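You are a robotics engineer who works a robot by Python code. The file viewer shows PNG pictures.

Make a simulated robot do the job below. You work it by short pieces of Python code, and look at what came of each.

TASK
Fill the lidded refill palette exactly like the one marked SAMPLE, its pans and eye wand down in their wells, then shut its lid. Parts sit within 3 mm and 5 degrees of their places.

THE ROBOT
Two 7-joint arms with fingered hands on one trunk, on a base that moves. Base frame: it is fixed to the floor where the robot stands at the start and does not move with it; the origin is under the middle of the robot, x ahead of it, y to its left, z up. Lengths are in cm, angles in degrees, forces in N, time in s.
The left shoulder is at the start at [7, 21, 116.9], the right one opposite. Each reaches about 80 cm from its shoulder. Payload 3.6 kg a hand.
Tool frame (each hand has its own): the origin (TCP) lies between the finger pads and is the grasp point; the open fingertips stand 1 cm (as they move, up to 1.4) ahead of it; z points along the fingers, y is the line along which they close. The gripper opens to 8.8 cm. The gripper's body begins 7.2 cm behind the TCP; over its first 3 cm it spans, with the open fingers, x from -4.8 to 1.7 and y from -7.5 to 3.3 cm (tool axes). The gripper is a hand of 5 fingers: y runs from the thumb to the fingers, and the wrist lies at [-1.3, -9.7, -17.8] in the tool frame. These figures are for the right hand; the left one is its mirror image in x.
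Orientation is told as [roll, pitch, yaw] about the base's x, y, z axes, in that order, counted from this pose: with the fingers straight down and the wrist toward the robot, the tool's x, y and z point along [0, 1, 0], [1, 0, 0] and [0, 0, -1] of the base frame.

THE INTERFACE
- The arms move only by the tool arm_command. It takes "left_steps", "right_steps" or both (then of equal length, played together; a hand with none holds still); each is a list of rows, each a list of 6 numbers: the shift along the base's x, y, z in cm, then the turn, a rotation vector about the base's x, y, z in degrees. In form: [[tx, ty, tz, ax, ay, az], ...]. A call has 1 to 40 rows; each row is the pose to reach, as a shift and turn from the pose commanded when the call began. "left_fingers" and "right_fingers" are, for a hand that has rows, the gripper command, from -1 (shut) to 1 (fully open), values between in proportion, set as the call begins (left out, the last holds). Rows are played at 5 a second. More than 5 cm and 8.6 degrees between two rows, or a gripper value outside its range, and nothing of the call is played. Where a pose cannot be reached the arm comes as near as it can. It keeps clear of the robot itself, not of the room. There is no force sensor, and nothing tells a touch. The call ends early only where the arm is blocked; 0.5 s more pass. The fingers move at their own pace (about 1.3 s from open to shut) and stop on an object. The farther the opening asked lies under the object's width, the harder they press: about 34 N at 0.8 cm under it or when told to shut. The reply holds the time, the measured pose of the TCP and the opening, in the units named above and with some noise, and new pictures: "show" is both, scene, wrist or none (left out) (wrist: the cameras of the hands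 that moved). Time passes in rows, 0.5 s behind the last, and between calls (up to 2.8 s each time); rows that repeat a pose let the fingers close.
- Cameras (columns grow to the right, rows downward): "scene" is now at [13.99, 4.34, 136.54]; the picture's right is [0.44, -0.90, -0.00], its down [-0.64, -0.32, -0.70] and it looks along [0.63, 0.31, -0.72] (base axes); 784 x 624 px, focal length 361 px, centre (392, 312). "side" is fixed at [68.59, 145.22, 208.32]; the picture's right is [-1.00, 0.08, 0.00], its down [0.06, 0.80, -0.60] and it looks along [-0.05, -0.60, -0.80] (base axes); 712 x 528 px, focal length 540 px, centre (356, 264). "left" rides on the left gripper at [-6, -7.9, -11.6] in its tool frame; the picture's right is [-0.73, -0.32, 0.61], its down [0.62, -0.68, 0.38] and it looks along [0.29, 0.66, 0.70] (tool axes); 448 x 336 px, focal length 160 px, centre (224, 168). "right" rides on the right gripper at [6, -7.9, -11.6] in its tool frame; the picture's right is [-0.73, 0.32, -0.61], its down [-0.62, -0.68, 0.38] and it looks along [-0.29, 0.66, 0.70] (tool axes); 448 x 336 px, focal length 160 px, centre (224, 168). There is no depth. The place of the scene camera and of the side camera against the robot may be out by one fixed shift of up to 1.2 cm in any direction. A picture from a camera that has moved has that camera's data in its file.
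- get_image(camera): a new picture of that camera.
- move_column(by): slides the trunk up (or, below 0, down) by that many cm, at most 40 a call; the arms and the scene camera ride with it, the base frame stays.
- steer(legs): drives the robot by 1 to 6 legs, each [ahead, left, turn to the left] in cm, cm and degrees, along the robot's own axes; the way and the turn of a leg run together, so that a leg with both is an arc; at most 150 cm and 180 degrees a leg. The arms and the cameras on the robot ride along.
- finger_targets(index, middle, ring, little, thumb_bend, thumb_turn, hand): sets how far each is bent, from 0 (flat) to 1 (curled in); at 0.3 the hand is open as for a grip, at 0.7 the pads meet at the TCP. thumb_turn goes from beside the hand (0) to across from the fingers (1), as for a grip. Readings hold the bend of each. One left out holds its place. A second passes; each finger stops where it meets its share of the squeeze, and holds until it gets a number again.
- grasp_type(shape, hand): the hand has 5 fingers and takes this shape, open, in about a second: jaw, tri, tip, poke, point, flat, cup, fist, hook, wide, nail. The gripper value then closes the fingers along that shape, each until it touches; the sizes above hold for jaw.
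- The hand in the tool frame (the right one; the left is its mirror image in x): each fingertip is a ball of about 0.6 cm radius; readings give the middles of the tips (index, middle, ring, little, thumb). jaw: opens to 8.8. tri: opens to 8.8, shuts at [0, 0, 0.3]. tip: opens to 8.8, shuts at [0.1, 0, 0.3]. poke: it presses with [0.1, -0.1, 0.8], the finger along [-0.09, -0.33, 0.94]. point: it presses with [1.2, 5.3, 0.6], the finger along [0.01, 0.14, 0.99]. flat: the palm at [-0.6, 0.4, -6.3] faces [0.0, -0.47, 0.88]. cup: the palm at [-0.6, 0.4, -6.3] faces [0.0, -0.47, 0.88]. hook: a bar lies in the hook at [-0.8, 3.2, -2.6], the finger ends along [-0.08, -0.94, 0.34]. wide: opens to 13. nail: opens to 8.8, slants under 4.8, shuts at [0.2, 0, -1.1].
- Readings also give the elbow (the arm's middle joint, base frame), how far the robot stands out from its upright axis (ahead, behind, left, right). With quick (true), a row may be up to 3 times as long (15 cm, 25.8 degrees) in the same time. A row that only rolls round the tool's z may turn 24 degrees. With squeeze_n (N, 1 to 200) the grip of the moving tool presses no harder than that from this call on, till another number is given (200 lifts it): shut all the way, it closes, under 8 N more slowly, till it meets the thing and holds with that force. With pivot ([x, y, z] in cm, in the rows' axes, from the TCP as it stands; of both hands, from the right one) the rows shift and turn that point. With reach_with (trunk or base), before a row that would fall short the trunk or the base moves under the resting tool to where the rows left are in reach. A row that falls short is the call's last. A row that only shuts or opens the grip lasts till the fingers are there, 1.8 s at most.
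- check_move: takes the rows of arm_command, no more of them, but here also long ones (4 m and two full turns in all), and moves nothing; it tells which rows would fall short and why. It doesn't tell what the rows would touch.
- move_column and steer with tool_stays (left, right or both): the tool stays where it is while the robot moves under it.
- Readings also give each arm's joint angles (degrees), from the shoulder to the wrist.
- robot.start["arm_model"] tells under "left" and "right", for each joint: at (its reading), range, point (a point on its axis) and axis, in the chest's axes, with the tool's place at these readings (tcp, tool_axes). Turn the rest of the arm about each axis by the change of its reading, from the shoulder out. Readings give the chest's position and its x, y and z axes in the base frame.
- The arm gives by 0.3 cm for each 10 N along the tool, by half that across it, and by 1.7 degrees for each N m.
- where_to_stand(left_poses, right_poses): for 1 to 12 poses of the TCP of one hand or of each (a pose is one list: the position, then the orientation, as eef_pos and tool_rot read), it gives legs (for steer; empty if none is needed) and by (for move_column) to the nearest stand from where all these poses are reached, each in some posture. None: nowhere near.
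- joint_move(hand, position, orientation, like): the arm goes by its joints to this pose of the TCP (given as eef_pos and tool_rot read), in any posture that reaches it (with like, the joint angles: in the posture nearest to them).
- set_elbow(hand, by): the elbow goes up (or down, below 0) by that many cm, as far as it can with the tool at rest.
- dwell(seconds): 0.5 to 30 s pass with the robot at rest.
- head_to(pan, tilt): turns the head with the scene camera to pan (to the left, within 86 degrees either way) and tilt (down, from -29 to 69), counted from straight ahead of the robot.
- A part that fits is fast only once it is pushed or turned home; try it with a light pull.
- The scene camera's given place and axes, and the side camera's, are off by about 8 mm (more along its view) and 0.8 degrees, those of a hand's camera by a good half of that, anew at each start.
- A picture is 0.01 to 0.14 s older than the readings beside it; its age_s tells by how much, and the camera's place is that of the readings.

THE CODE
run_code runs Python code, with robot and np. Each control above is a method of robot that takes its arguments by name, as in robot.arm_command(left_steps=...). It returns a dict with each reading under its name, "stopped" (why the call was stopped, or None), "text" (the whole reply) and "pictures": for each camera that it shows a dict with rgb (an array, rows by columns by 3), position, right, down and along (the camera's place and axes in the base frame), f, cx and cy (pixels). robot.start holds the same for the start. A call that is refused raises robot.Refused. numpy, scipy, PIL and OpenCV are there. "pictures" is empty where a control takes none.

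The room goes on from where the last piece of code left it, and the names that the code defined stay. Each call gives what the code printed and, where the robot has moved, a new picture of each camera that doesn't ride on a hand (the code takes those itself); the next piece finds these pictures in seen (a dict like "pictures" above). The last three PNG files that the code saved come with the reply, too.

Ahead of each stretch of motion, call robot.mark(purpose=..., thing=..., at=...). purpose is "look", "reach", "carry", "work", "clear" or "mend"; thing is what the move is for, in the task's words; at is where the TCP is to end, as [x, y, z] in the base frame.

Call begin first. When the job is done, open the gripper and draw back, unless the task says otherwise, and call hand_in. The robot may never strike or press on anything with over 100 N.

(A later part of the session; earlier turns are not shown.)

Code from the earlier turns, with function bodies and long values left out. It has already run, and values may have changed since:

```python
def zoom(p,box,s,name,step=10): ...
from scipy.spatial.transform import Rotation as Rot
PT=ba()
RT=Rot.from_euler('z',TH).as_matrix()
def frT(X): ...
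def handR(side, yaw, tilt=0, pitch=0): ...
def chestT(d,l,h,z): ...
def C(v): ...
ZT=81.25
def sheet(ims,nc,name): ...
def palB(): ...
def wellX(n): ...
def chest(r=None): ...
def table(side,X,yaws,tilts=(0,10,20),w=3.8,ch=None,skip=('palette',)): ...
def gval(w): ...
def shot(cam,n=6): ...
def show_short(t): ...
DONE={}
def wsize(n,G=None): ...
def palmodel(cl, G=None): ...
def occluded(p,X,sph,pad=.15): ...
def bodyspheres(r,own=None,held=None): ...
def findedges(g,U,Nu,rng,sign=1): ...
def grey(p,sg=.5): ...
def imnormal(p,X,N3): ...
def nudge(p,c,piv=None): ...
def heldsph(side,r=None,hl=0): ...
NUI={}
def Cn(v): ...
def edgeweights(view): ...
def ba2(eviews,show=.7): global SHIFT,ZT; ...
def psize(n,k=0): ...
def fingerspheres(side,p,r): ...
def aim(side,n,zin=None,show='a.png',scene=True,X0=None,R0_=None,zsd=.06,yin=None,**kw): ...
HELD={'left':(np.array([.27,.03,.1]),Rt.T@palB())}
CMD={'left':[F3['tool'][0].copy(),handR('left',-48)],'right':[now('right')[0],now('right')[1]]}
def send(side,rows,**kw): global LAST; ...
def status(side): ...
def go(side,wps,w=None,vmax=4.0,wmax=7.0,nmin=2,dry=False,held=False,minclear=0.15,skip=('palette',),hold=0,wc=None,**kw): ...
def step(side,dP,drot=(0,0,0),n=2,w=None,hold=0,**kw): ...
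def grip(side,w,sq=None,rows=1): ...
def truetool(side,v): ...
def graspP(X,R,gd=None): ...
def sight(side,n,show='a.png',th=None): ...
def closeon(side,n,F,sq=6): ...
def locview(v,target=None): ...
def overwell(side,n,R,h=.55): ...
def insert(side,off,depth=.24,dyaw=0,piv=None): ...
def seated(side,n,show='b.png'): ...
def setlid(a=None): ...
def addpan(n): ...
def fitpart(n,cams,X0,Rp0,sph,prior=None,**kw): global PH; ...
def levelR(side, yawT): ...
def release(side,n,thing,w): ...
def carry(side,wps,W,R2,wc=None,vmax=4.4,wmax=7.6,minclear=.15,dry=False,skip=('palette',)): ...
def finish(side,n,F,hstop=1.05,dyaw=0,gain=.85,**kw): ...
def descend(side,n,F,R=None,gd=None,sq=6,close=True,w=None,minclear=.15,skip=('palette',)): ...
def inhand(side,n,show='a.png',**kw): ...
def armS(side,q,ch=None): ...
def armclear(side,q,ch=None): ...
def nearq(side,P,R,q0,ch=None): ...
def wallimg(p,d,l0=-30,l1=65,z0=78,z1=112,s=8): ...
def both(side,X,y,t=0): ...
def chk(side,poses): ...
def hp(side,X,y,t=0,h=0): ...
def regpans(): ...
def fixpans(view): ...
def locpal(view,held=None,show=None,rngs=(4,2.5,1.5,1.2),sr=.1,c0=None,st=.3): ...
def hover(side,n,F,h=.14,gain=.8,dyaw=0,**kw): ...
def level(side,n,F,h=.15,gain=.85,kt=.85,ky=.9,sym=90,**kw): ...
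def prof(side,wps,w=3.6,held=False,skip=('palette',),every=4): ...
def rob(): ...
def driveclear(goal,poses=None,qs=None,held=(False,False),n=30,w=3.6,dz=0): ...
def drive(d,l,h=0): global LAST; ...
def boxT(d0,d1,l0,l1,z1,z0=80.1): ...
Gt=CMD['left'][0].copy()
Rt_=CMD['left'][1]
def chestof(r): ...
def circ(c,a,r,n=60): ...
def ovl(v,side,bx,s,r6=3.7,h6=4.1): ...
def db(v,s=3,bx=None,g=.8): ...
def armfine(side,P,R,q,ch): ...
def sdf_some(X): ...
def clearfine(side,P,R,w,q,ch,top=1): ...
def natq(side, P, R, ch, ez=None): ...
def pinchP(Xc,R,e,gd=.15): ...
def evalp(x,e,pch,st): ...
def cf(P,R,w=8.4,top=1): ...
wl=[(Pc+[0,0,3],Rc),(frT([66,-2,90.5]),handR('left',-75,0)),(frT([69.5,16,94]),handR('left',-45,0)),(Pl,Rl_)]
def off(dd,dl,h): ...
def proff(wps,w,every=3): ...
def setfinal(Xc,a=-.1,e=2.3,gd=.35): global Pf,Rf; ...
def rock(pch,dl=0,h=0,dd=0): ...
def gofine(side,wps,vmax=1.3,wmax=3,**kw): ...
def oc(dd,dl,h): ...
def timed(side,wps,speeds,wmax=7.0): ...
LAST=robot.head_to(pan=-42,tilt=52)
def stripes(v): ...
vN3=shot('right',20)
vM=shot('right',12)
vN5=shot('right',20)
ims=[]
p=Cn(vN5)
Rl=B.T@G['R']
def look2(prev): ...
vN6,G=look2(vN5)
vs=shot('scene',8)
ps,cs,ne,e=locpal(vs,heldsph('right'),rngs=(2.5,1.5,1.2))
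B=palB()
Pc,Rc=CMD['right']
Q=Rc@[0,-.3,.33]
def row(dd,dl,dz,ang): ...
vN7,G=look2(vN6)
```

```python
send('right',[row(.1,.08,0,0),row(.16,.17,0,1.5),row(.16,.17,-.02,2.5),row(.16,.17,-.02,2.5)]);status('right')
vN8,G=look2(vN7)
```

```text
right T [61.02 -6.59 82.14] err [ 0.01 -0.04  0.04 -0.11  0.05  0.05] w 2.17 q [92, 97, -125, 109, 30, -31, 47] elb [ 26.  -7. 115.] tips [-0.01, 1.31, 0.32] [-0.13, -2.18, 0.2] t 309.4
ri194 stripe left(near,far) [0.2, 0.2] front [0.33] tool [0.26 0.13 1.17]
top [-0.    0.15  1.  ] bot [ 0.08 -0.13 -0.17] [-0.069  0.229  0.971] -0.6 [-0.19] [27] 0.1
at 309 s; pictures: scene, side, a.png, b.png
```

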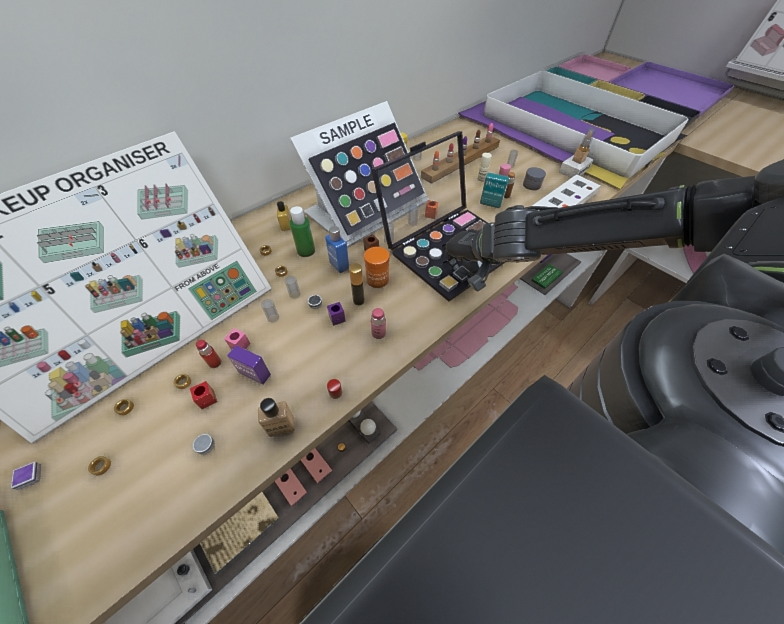

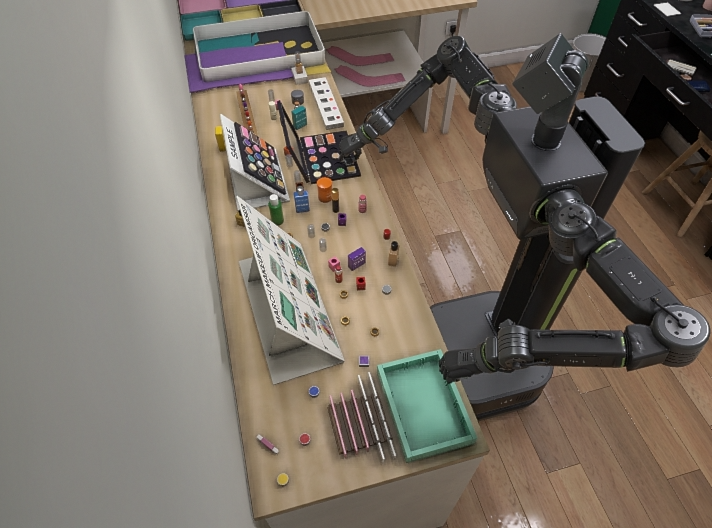

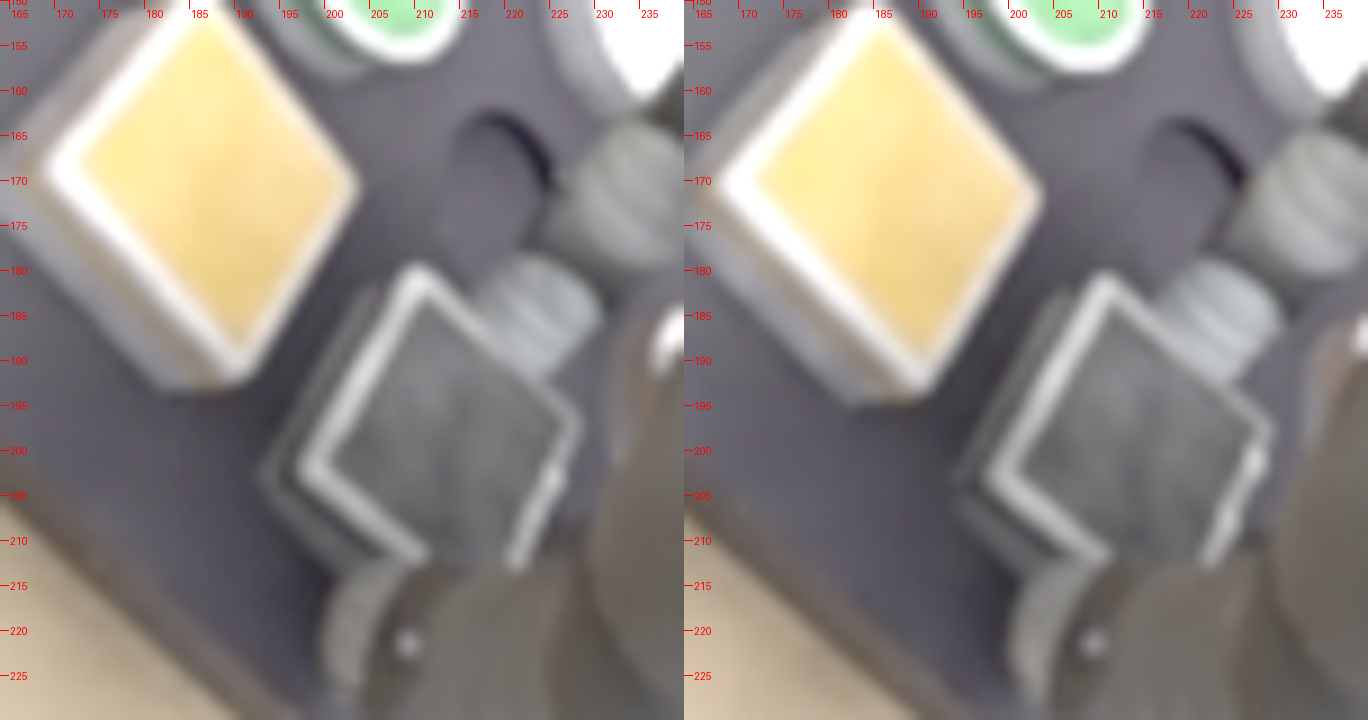

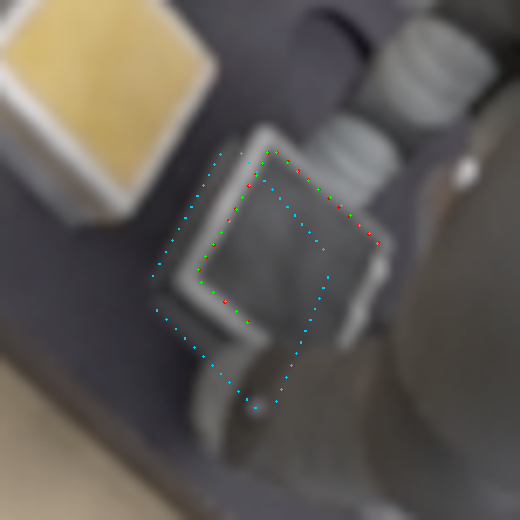

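```python
send('right',[row(0,.12,.02,0),row(0,.22,.04,0),row(0,.22,.04,0)]);status('right')
vN9,G=look2(vN8)
```

```text
right T [60.98 -6.46 82.17] err [-0.04 -0.13  0.03 -0.15  0.17 -0.03] w 2.35 q [92, 97, -125, 110, 30, -31, 48] elb [ 26.  -7. 115.] tips [-0.01, 1.31, 0.32] [-0.22, -2.08, 0.23] t 310.1
ri195 stripe left(near,far) [0.2, 0.2] front [0.35] tool [0.24 0.27 1.18]
top [-0.    0.19  1.06] bot [ 0.09 -0.15 -0.08] [-0.072  0.288  0.955] -0.3 [-0.19] [24] 0.05
at 310 s; pictures: scene, side, a.png, b.png
```

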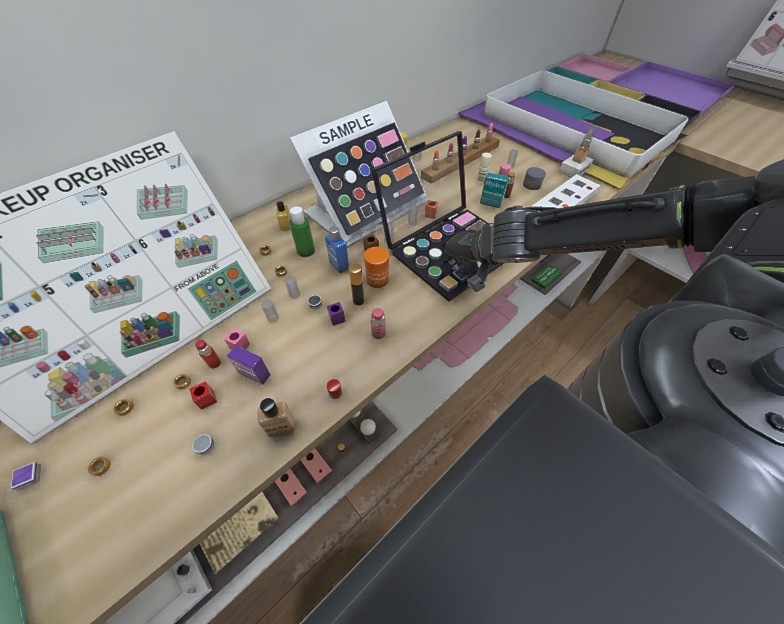

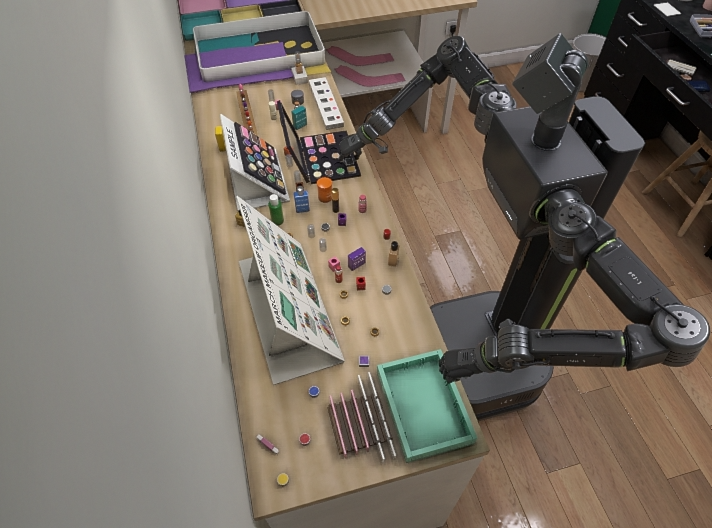

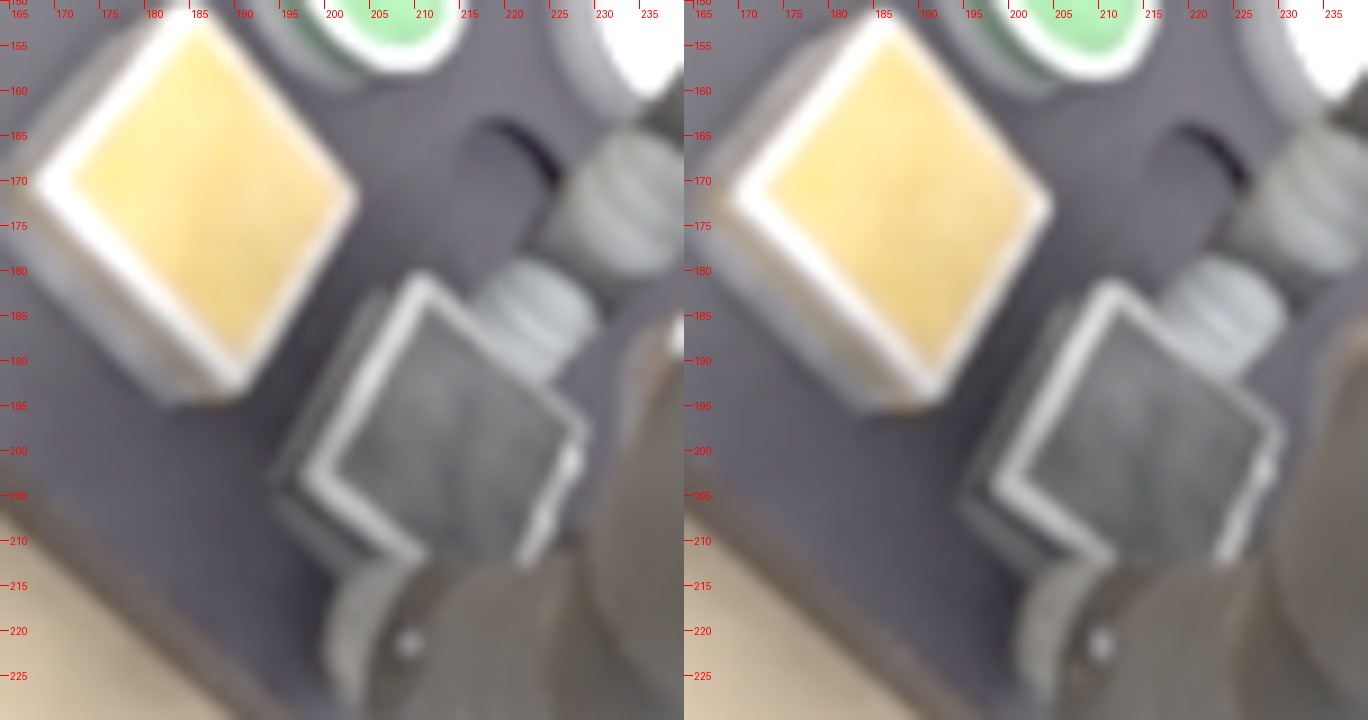

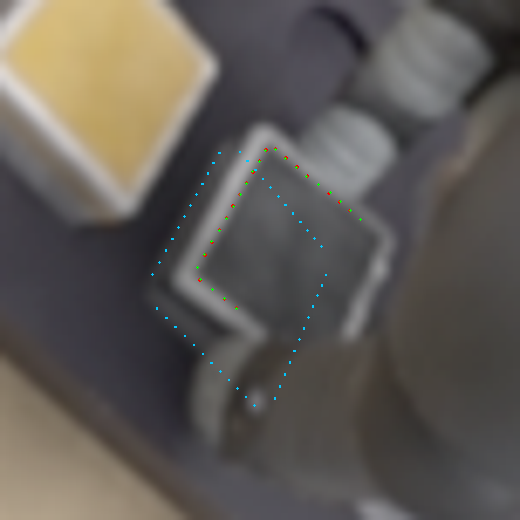

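```python
robot.mark(purpose='clear',thing='charcoal square pan',at=CMD['right'][0].round(1).tolist())
step('right',[0,0,.1],n=1,w=3.7,hold=2)
vN10,G=look2(vN9)
```

```text
right T [61.02 -6.28 82.18] err [ 0.    0.05 -0.06 -0.04  0.08  0.08] w 3.56 q [92, 96, -126, 110, 30, -32, 48] elb [ 27.  -7. 115.] tips [0.05, 2.28, 0.3] [0.0, -2.6, 0.26] t 311.3
ri196 stripe left(near,far) [0.43, 0.42] front [0.4] tool [0.41 0.53 1.24]
top [ 0.   -0.03  0.87] bot [-0.02 -0.06 -0.33] [0.02  0.019 1.   ] -1.9 [-0.2] [25] 0.06
at 311 s; pictures: scene, side, a.png, b.png
```

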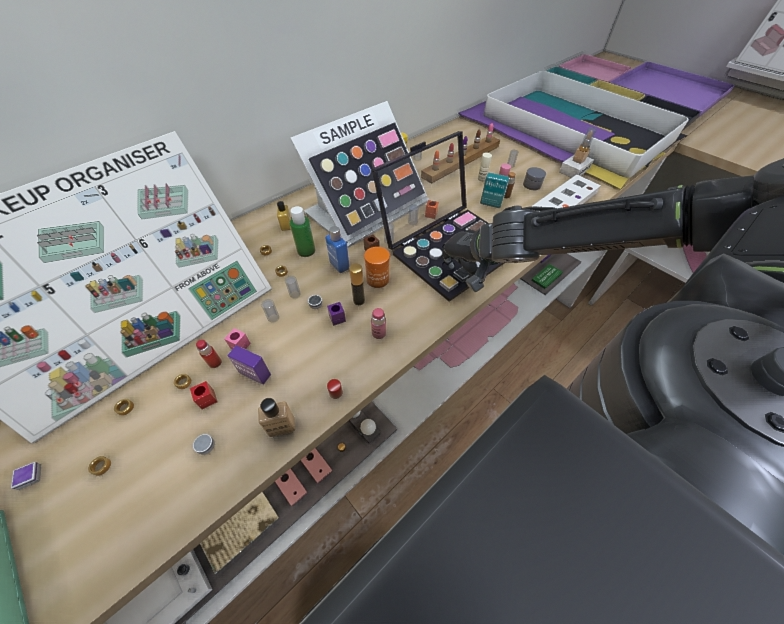

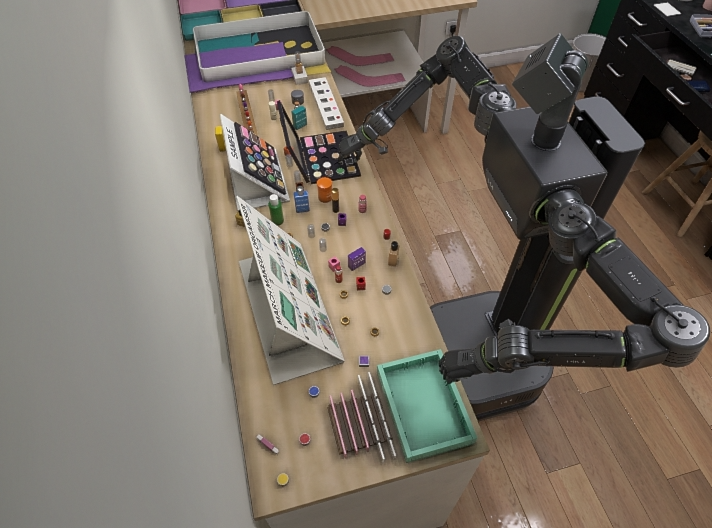

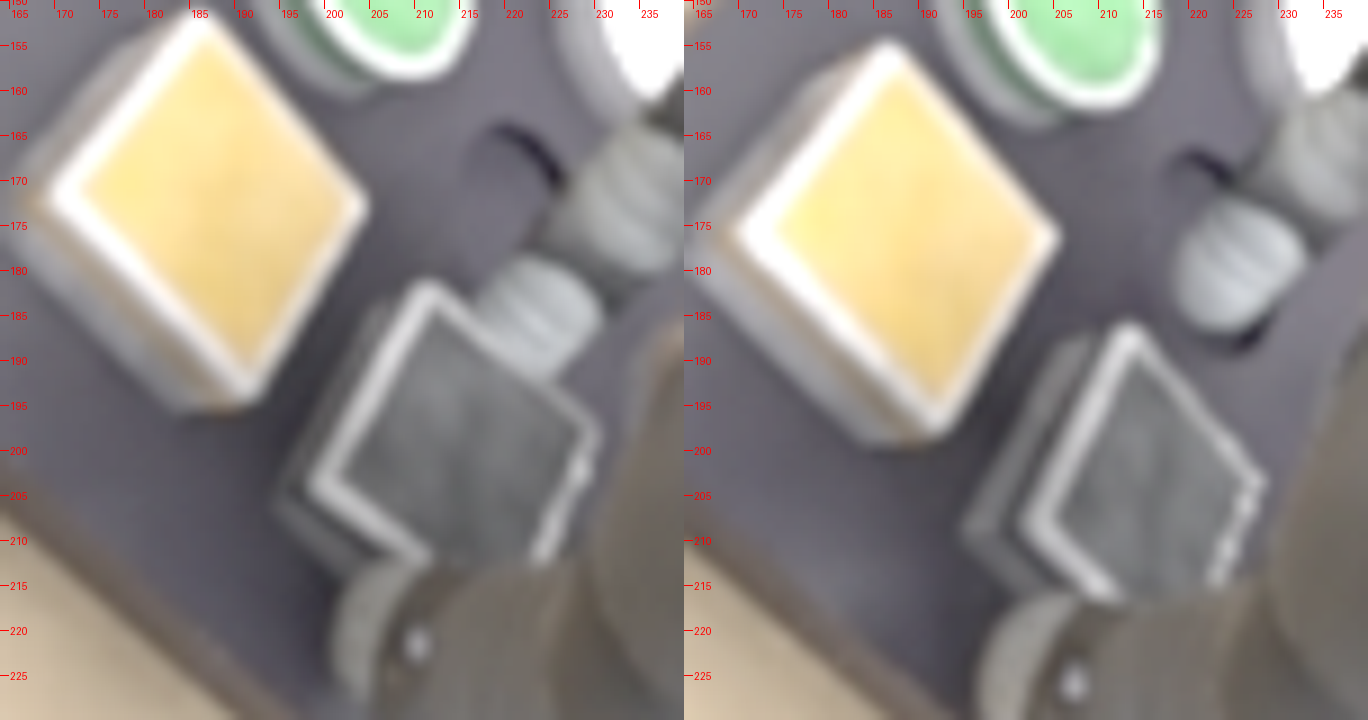

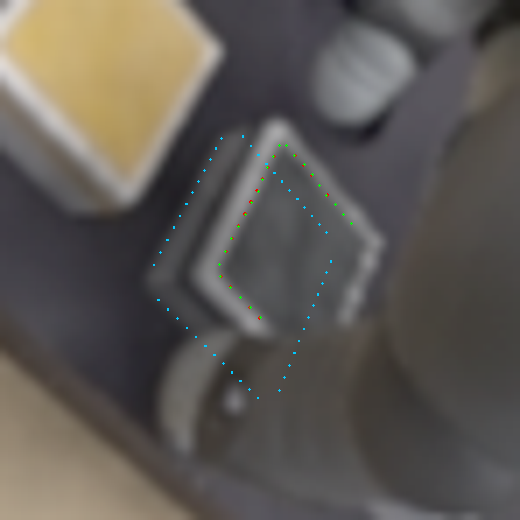

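```python
DONE['charsq']=G['X'];addpan('charsq')
ch2=chestT(44,65,0,116.6);X=PT['blue'].copy();X[2]=ZT
table('right',X,[-20,-10,0,10,20],tilts=(0,6,12),ch=ch2,w=3.6)
Pc,Rc=CMD['right'];Pp=frT([61.5,48,93.5]);Rp=handR('right',15,6)
wps=[(Pc+[0,0,3],Rc),(frT([64,2,93]),handR('right',10,10)),(frT([67,22,94]),handR('right',15,6)),(Pp,Rp)]
prof('right',wps);go('right',wps,dry=True)
q,m=natq('right',Pp,Rp,chest());print(q,m)
driveclear((44,65,0),{'right':(Pp,Rp)},{'right':q})
```

```text
t 0 -20:1.6march/pa[11] -10:1.4march/pa[15] 0:1.1march/pa[17] 10:0.6march/pa[20] 20:-0.2march/fl[24]
  t 6 -20:1.5divide/th[9] -10:1.8divide/th[11] 0:2.1divide/th[15] 10:1.8march/pa[18] 20:1.0march/fl[20]
  t 12 -20:1.3divide/th[5] -10:1.5divide/th[8] 0:1.8divide/th[11] 10:2.1divide/th[15] 20:2.2march/fl[18]
0.0:w_chars/thu 3.6:w_chars/thu 6.9:w_gold/thu 6.3:jar/ind 4.1:mascara/ind 3.9:mascara/ind 5.3:mascara/ind 8.7:pinkbot/thu 7.0:purpleb/ind 4.8:foundat/thu 4.4:foundat/thu 4.5:foundat/thu 7.0:foundat/thu
rows 18 clear ((-0.01, 'w_charsq', 'thumb'), '0/50') 
[ 107.48630654    9.60825624 -116.22970361  122.9302877    54.56330356
  -73.87520523  106.12750982] 7.124794773167324
left hand ((9.69, 'greentray', 'thumb'), np.float64(0.0)) arm ((24.5, 'greentray'), np.float64(0.1)) ends [ 82.2 103.1  94.8]
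right hand ((2.39, 'march', 'curled'), np.float64(1.0)) arm ((16.1, 'march'), np.float64(1.0)) ends [84.5 69.1 93.5]
at 311 s; pictures: scene, side
```

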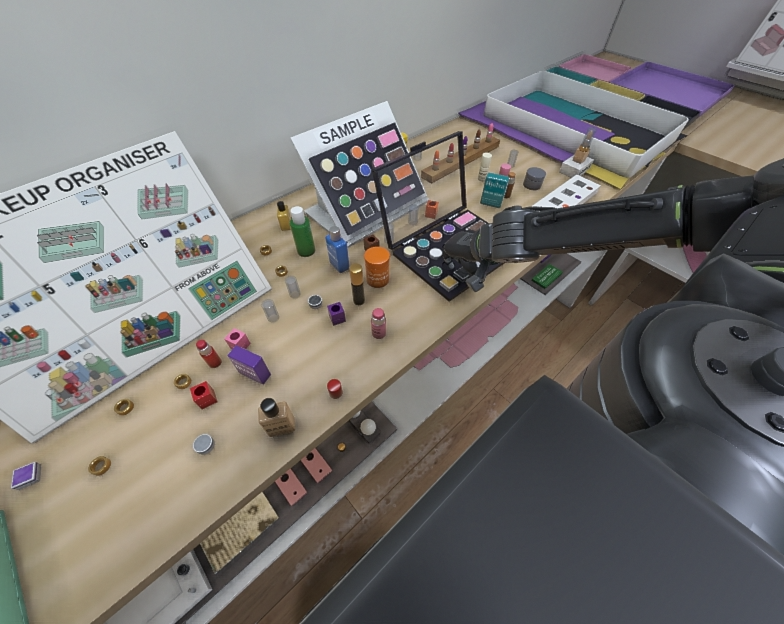

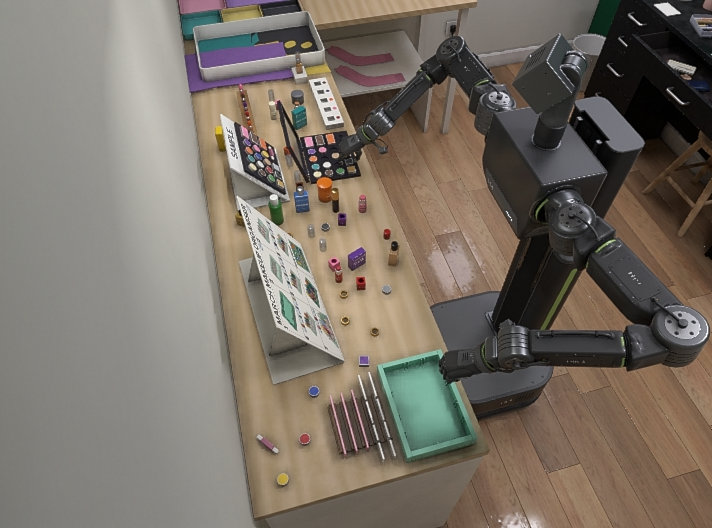

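```python
Pp=frT([63,50.5,94]);Rp=handR('right',22,6)
wps=[(Pc+frT([-.2,0,1.2]),Rc),(Pc+frT([-.2,0,3.5]),Rc),(frT([64,2,93]),handR('right',10,10)),(frT([67.5,22,94.3]),handR('right',18,6)),(Pp,Rp)]
m=prof('right',wps);q,mm=natq('right',Pp,Rp,chest());print(q,mm)
driveclear((42.5,65,0),{'right':(Pp,Rp)},{'right':q})
assert m>3
robot.mark(purpose='clear',thing='charcoal square pan',at=Pp.round(1).tolist())
go('right',wps,minclear=-.1)
vs=shot('scene',10);fixpans(vs);zoom(C(vs),(385,205,535,305),7,'a.png',0)
robot.mark(purpose='reach',thing='blue pan',at=PT['blue'].round(1).tolist())
drive(42.5,65,0)
LAST=robot.head_to(pan=8,tilt=58)
```

```text
0.0:w_chars/thu 3.9:w_chars/thu 7.0:jar/ind 6.4:jar/ind 4.0:mascara/ind 4.0:mascara/ind 6.1:mascara/ind 8.8:purpleb/ind 7.0:purpleb/ind 5.2:foundat/thu 5.1:foundat/thu 5.9:foundat/thu 9.1:foundat/thu
[ 100.24018893   11.02728977 -109.1024693   117.92128423   52.15341602
  -74.65910073   92.64244786] 6.340899268682776
left hand ((9.69, 'greentray', 'thumb'), np.float64(0.0)) arm ((24.5, 'greentray'), np.float64(0.1)) ends [ 80.7 103.1  94.8]
right hand ((3.66, 'march', 'curled'), np.float64(1.0)) arm ((16.2, 'march'), np.float64(1.0)) ends [84.4 71.6 94. ]
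rows 19 clear ((-0.01, 'w_charsq', 'thumb'), '0/50') 
right T [63.2  50.79 94.1 ] err [ 0.2   0.29  0.1  -0.44  0.15 -0.16] w 3.74 q [105, 9, -112, 118, 55, -72, 96] elb [ 58.  21. 124.] tips [0.03, 2.36, 0.29] [0.02, -2.51, 0.22] t 315.6
{'cream': [-0.12, -0.01], 'green': [-0.09, 0.12]}
stopped None robot [42.59 65.09  0.1 ] t 318.3
left T [ 80.72 103.09  94.71] err [-0.04 -0.08 -0.14 -0.27 -0.24 -0.27] w 3.22 q [71, 104, -83, 127, 89, -41, -4] elb [ 45. 117. 119.] tips [-0.02, 2.43, 0.41] [0.13, -2.37, 0.26] t 318.3
right T [84.6  71.55 94.16] err [ 0.2   0.29  0.1  -0.44  0.15 -0.16] w 3.74 q [105, 9, -112, 118, 54, -72, 96] elb [ 80.  42. 124.] tips [0.03, 2.36, 0.29] [0.02, -2.51, 0.22] t 318.3
at 320 s; pictures: scene, side, a.png
```

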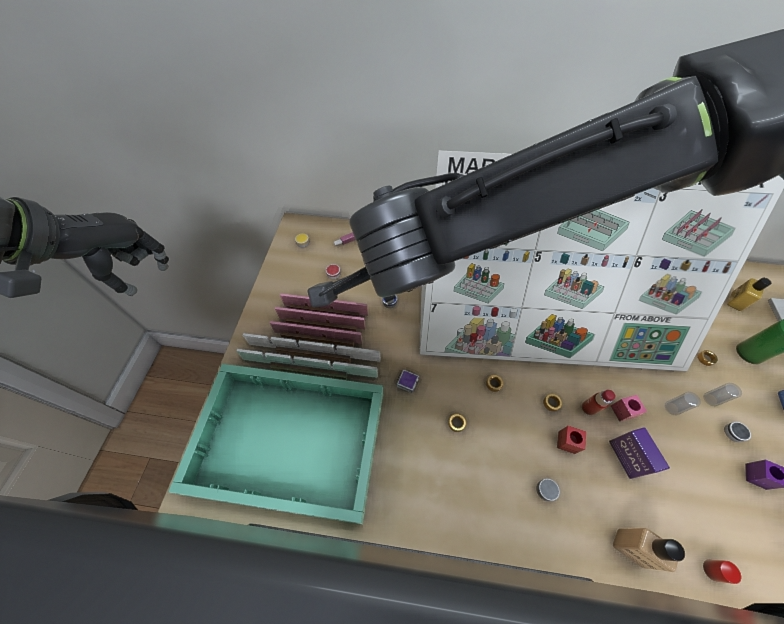

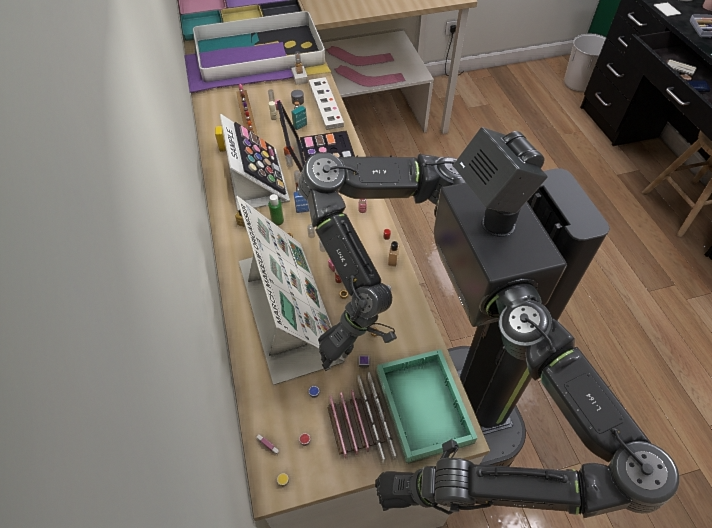

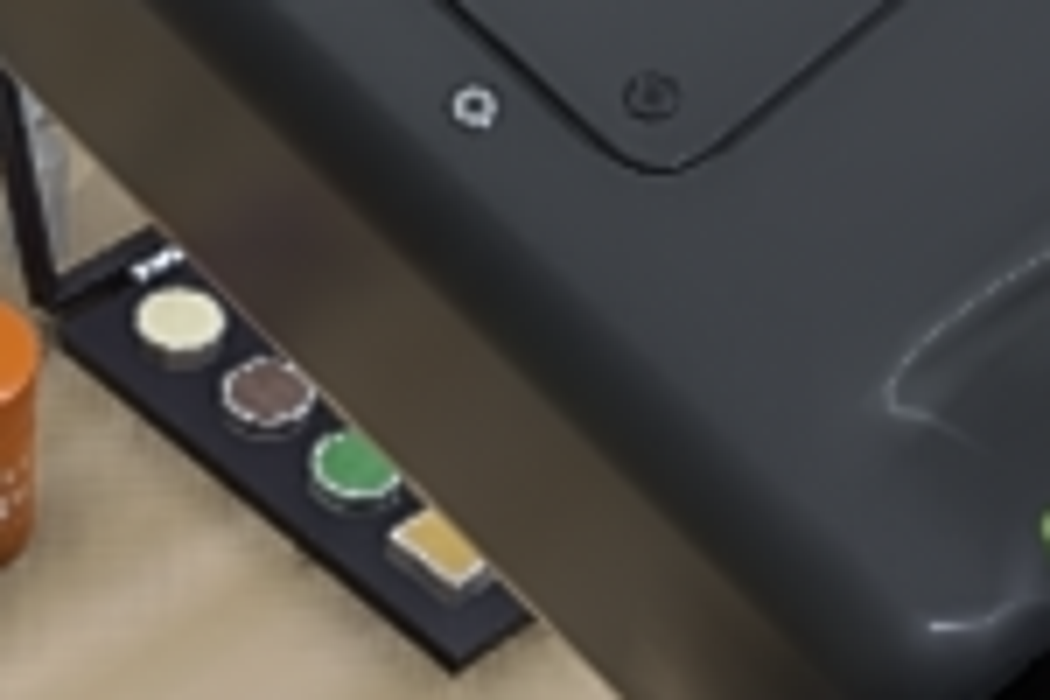

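```python
X=frT([90.87,71.65,ZT]);PT['blue']=X.copy()
Rg=handR('right',7,6);G=graspP(X,Rg,.2)
wps=[(G+frT([-1.5,.8,8.5]),handR('right',12,6)),(G+[0,0,4.5],Rg),(G+[0,0,2.4],Rg)]
m=prof('right',wps);assert m>1.3
robot.mark(purpose='reach',thing='blue pan',at=G.round(1).tolist())
go('right',wps,wc=3.7)
F=sight('right','blue');print(armclear('right',np.array(LAST['right_joint angles'])))
zoom(C(F['view']),(0,0,448,336),2.5,'b.png',0)
```

```text
3.1:march/cur 2.6:march/cur 2.2:march/cur 2.2:march/cur 2.2:march/cur 2.3:march/cur 2.5:march/pal 2.3:march/pal 2.1:march/pal 1.9:march/pal 1.8:march/pal 1.8:march/pal 1.8:march/pal
rows 6 clear ((1.82, 'march', 'palm'), '43/50') 
right T [90.92 71.61 83.79] err [ 0.06 -0.08 -0.   -0.26  0.07 -0.03] w 3.74 q [90, 2, -119, 96, 47, -70, 103] elb [ 80.  46. 116.] tips [0.03, 2.36, 0.29] [0.02, -2.51, 0.22] t 321.6
ri198 c [0.   0.08 0.05 0.   0.   0.  ] lm 0 | part T [90.87 71.55 81.27] moved [-0.  -0.1 -0. ] yaw 0.0 [-0.21] [54] 0.06 | tool-cmd [ 0.06 -0.08 -0.  ]
(7.3, 'march')
at 322 s; pictures: scene, side, a.png, b.png
```

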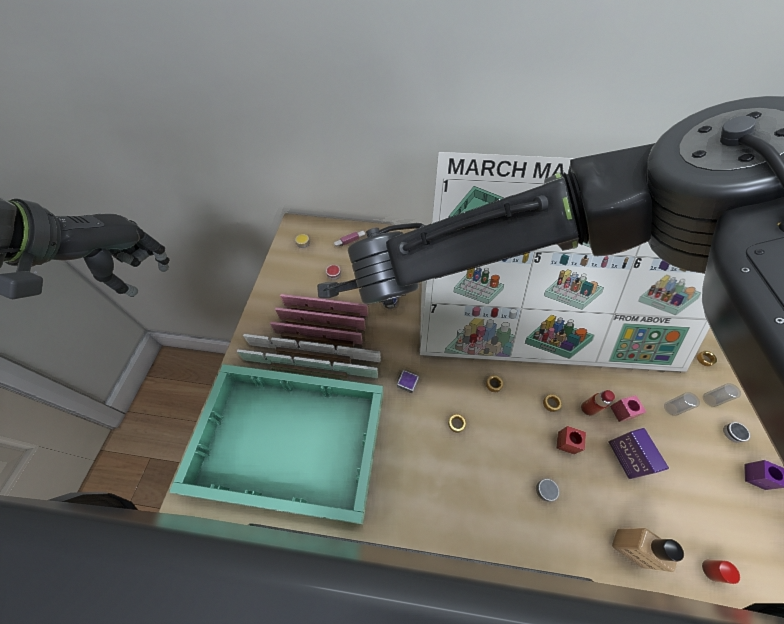

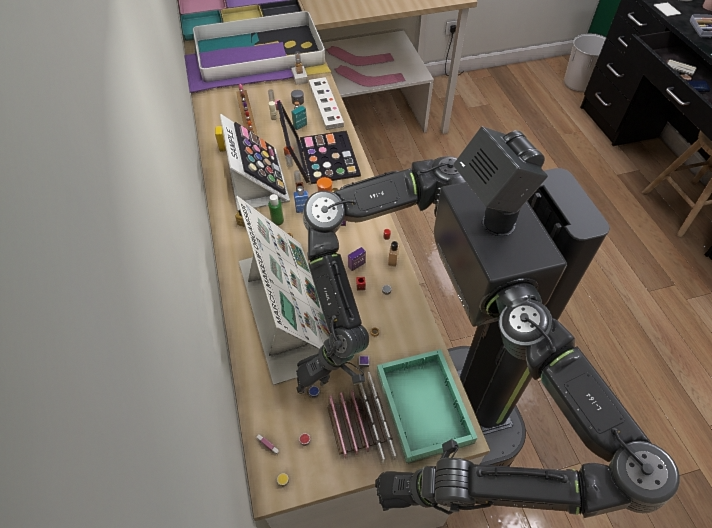

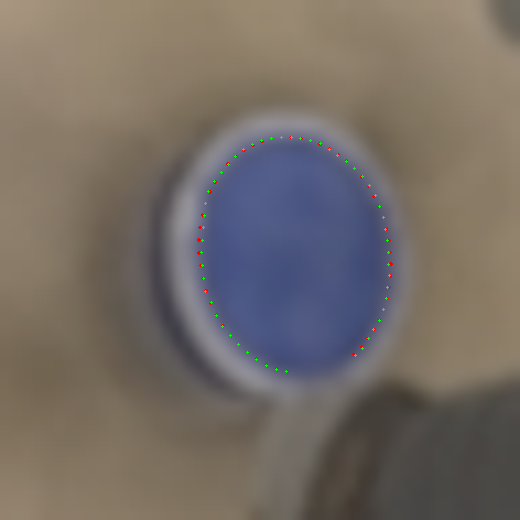

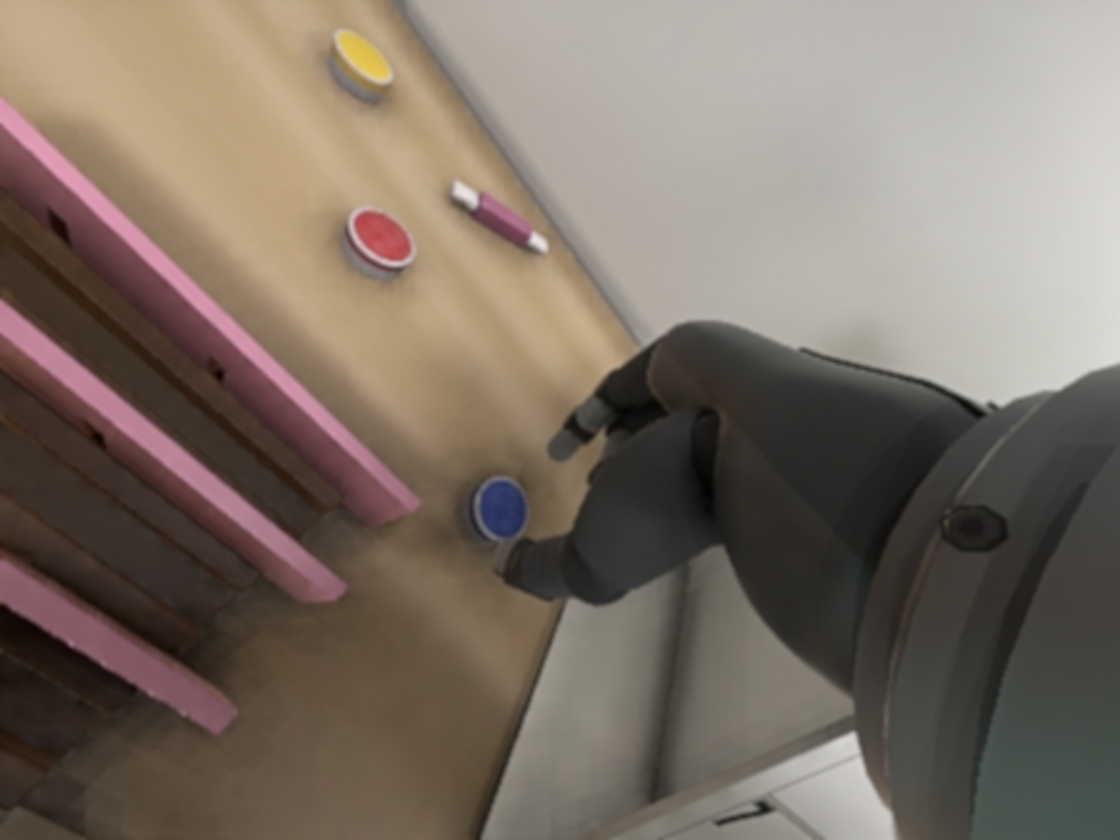

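```python
vW4=F['view']
descend('right','blue',F,gd=.18)
Gg=CMD['right'][0].copy();Rg=CMD['right'][1];HELD['right']=(HELD['right'][0],Rg.T@RT)
assert 1.6<LAST['right_width']<2.5
Pp=frT([81.3,65,93]);Rp=handR('right',42,6)
wps=[(Gg+frT([0,.1,4.5]),Rg),(Gg+frT([-4,.3,9]),handR('right',18,6)),(Pp,Rp)]
m=prof('right',wps,2.6,True);assert m>1.3
robot.mark(purpose='carry',thing='blue pan',at=(wellX('blue')+[0,0,1.2]).round(1).tolist())
go('right',wps,held=True,wc=2.6);inhand('right','blue',show='b.png')
X=frT([102.42,90.5,ZT]);PT['yellow']=X.copy()
Rt_=handR('left',-25,0);Gt=graspP(X,Rt_,.23)
wl=[(frT([97,94,89.5]),Rt_),(Gt+[0,0,4.2],Rt_),(Gt+[0,0,2.4],Rt_)]
m=prof('left',wl);assert m>2
robot.mark(purpose='reach',thing='yellow pan',at=Gt.round(1).tolist())
go('left',wl)
F=sight('left','yellow');vW5=F['view']
zoom(C(F['view']),(0,0,448,336),2.5,'c.png',0)
```

```text
rows 4 clear ((1.84, 'march', 'palm'), '0/50') 
right T [90.88 71.69 81.44] err [ 0.06  0.05  0.02 -0.38  0.16 -0.07] w 3.74 q [88, 1, -122, 94, 45, -69, 104] elb [ 80.  46. 115.] tips [0.03, 2.36, 0.29] [0.02, -2.51, 0.22] t 322.7
right T [90.88 71.69 81.45] err [ 0.06  0.04  0.03 -0.36  0.17 -0.07] w 2.22 q [88, 1, -122, 94, 45, -69, 104] elb [ 80.  46. 115.] tips [-0.08, 1.65, 0.33] [-0.09, -1.68, 0.17] t 324.3
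ri199 c [0.02 0.09 0.04 0.   0.   0.  ] lm 0 in hand [-0.04  0.12  0.19] tilt 1.5 [-0.19] [32] 0.08 tool-cmd [0.06 0.04 0.03]
1.9:march/pal 1.9:march/pal 1.8:march/pal 1.9:march/pal 2.0:march/cur 1.7:march/cur 1.2:march/cur 1.0:march/cur 1.1:march/cur 1.6:march/cur 2.2:march/cur 3.0:march/cur 3.8:march/ind
Traceback (most recent call last):
  File "code161", line 7, in <module>
    m=prof('right',wps,2.6,True);assert m>1.3
                                        ^^^^^
AssertionError
at 324 s; pictures: scene, side, b.png
```

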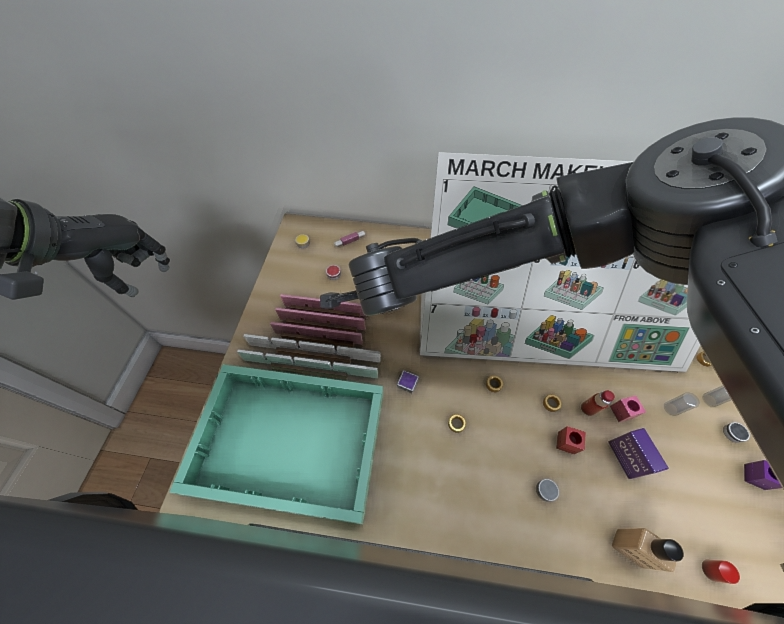

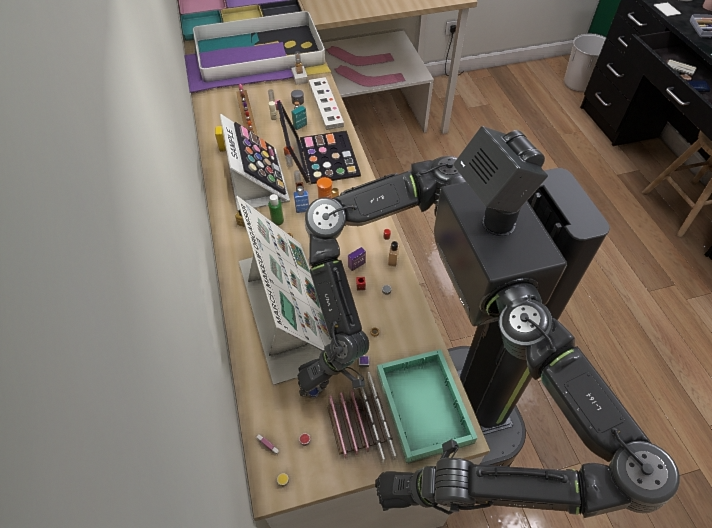

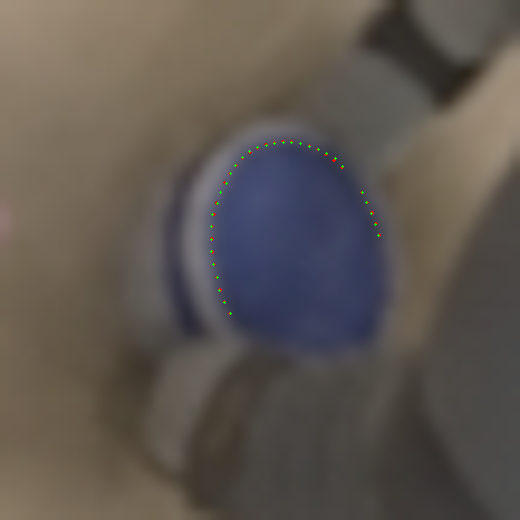

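```python
Pp=frT([81,66,93]);Rp=handR('right',44,6)
wps=[(Gg+frT([-.3,.2,4.5]),Rg),(Gg+frT([-6.5,.5,9.5]),handR('right',20,6)),(Pp,Rp)]
m=prof('right',wps,2.6,True);assert m>1.6
robot.mark(purpose='carry',thing='blue pan',at=(wellX('blue')+[0,0,1.2]).round(1).tolist())
go('right',wps,held=True,wc=2.6);inhand('right','blue',show='b.png')
X=frT([102.42,90.5,ZT]);PT['yellow']=X.copy()
Rt_=handR('left',-25,0);Gt=graspP(X,Rt_,.23)
wl=[(frT([97,94,89.5]),Rt_),(Gt+[0,0,4.2],Rt_),(Gt+[0,0,2.4],Rt_)]
m=prof('left',wl);assert m>2
robot.mark(purpose='reach',thing='yellow pan',at=Gt.round(1).tolist())
go('left',wl)
F=sight('left','yellow');vW5=F['view']
zoom(C(F['view']),(0,0,448,336),2.5,'c.png',0)
```

```text
1.9:march/pal 1.9:march/pal 1.9:march/pal 2.0:march/pal 2.1:march/cur 2.2:march/cur 2.7:march/cur 2.8:march/cur 2.8:march/cur 2.9:march/cur 3.3:march/cur 3.7:march/cur 4.2:march/cur
rows 9 clear ((1.88, 'march', 'palm'), '0/50') 
right T [80.97 66.11 93.1 ] err [-0.03  0.11  0.1   0.08 -0.13 -0.01] w 2.22 q [108, 24, -120, 133, 44, -56, 83] elb [ 77.  34. 124.] tips [-0.08, 1.65, 0.33] [-0.09, -1.68, 0.17] t 326.7
in hand [-0.07  0.12  0.21] was [-0.04  0.12  0.19] tilt 2.4 [-0.18] [34]
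13.1:divider/ind 12.6:divider/thu 11.9:divider/thu 11.2:divider/ind 10.6:divider/ind 10.2:divider/thu 9.5:divider/thu 9.4:divider/thu 7.6:wall/pal 6.0:wall/pal 4.3:wall/pal 3.0:wall/pal 2.8:wall/pal
rows 10 clear ((2.78, 'wall', 'palm'), '49/50') 
left T [102.7   90.59  83.8 ] err [ 0.28  0.09  0.04 -0.38  0.03 -0.1 ] w 3.22 q [67, 53, -84, 85, 70, -40, 12] elb [ 69. 109. 109.] tips [-0.02, 2.43, 0.41] [0.13, -2.37, 0.26] t 329.3
le201 c [ 0.04 -0.01  0.07  0.    0.    0.  ] lm 0 | part T [102.54  90.59  81.27] moved [ 0.12  0.09 -0.  ] yaw -0.0 [-0.2] [51] 0.06 | tool-cmd [0.28 0.09 0.04]
at 329 s; pictures: scene, side, b.png, a.png, c.png
```

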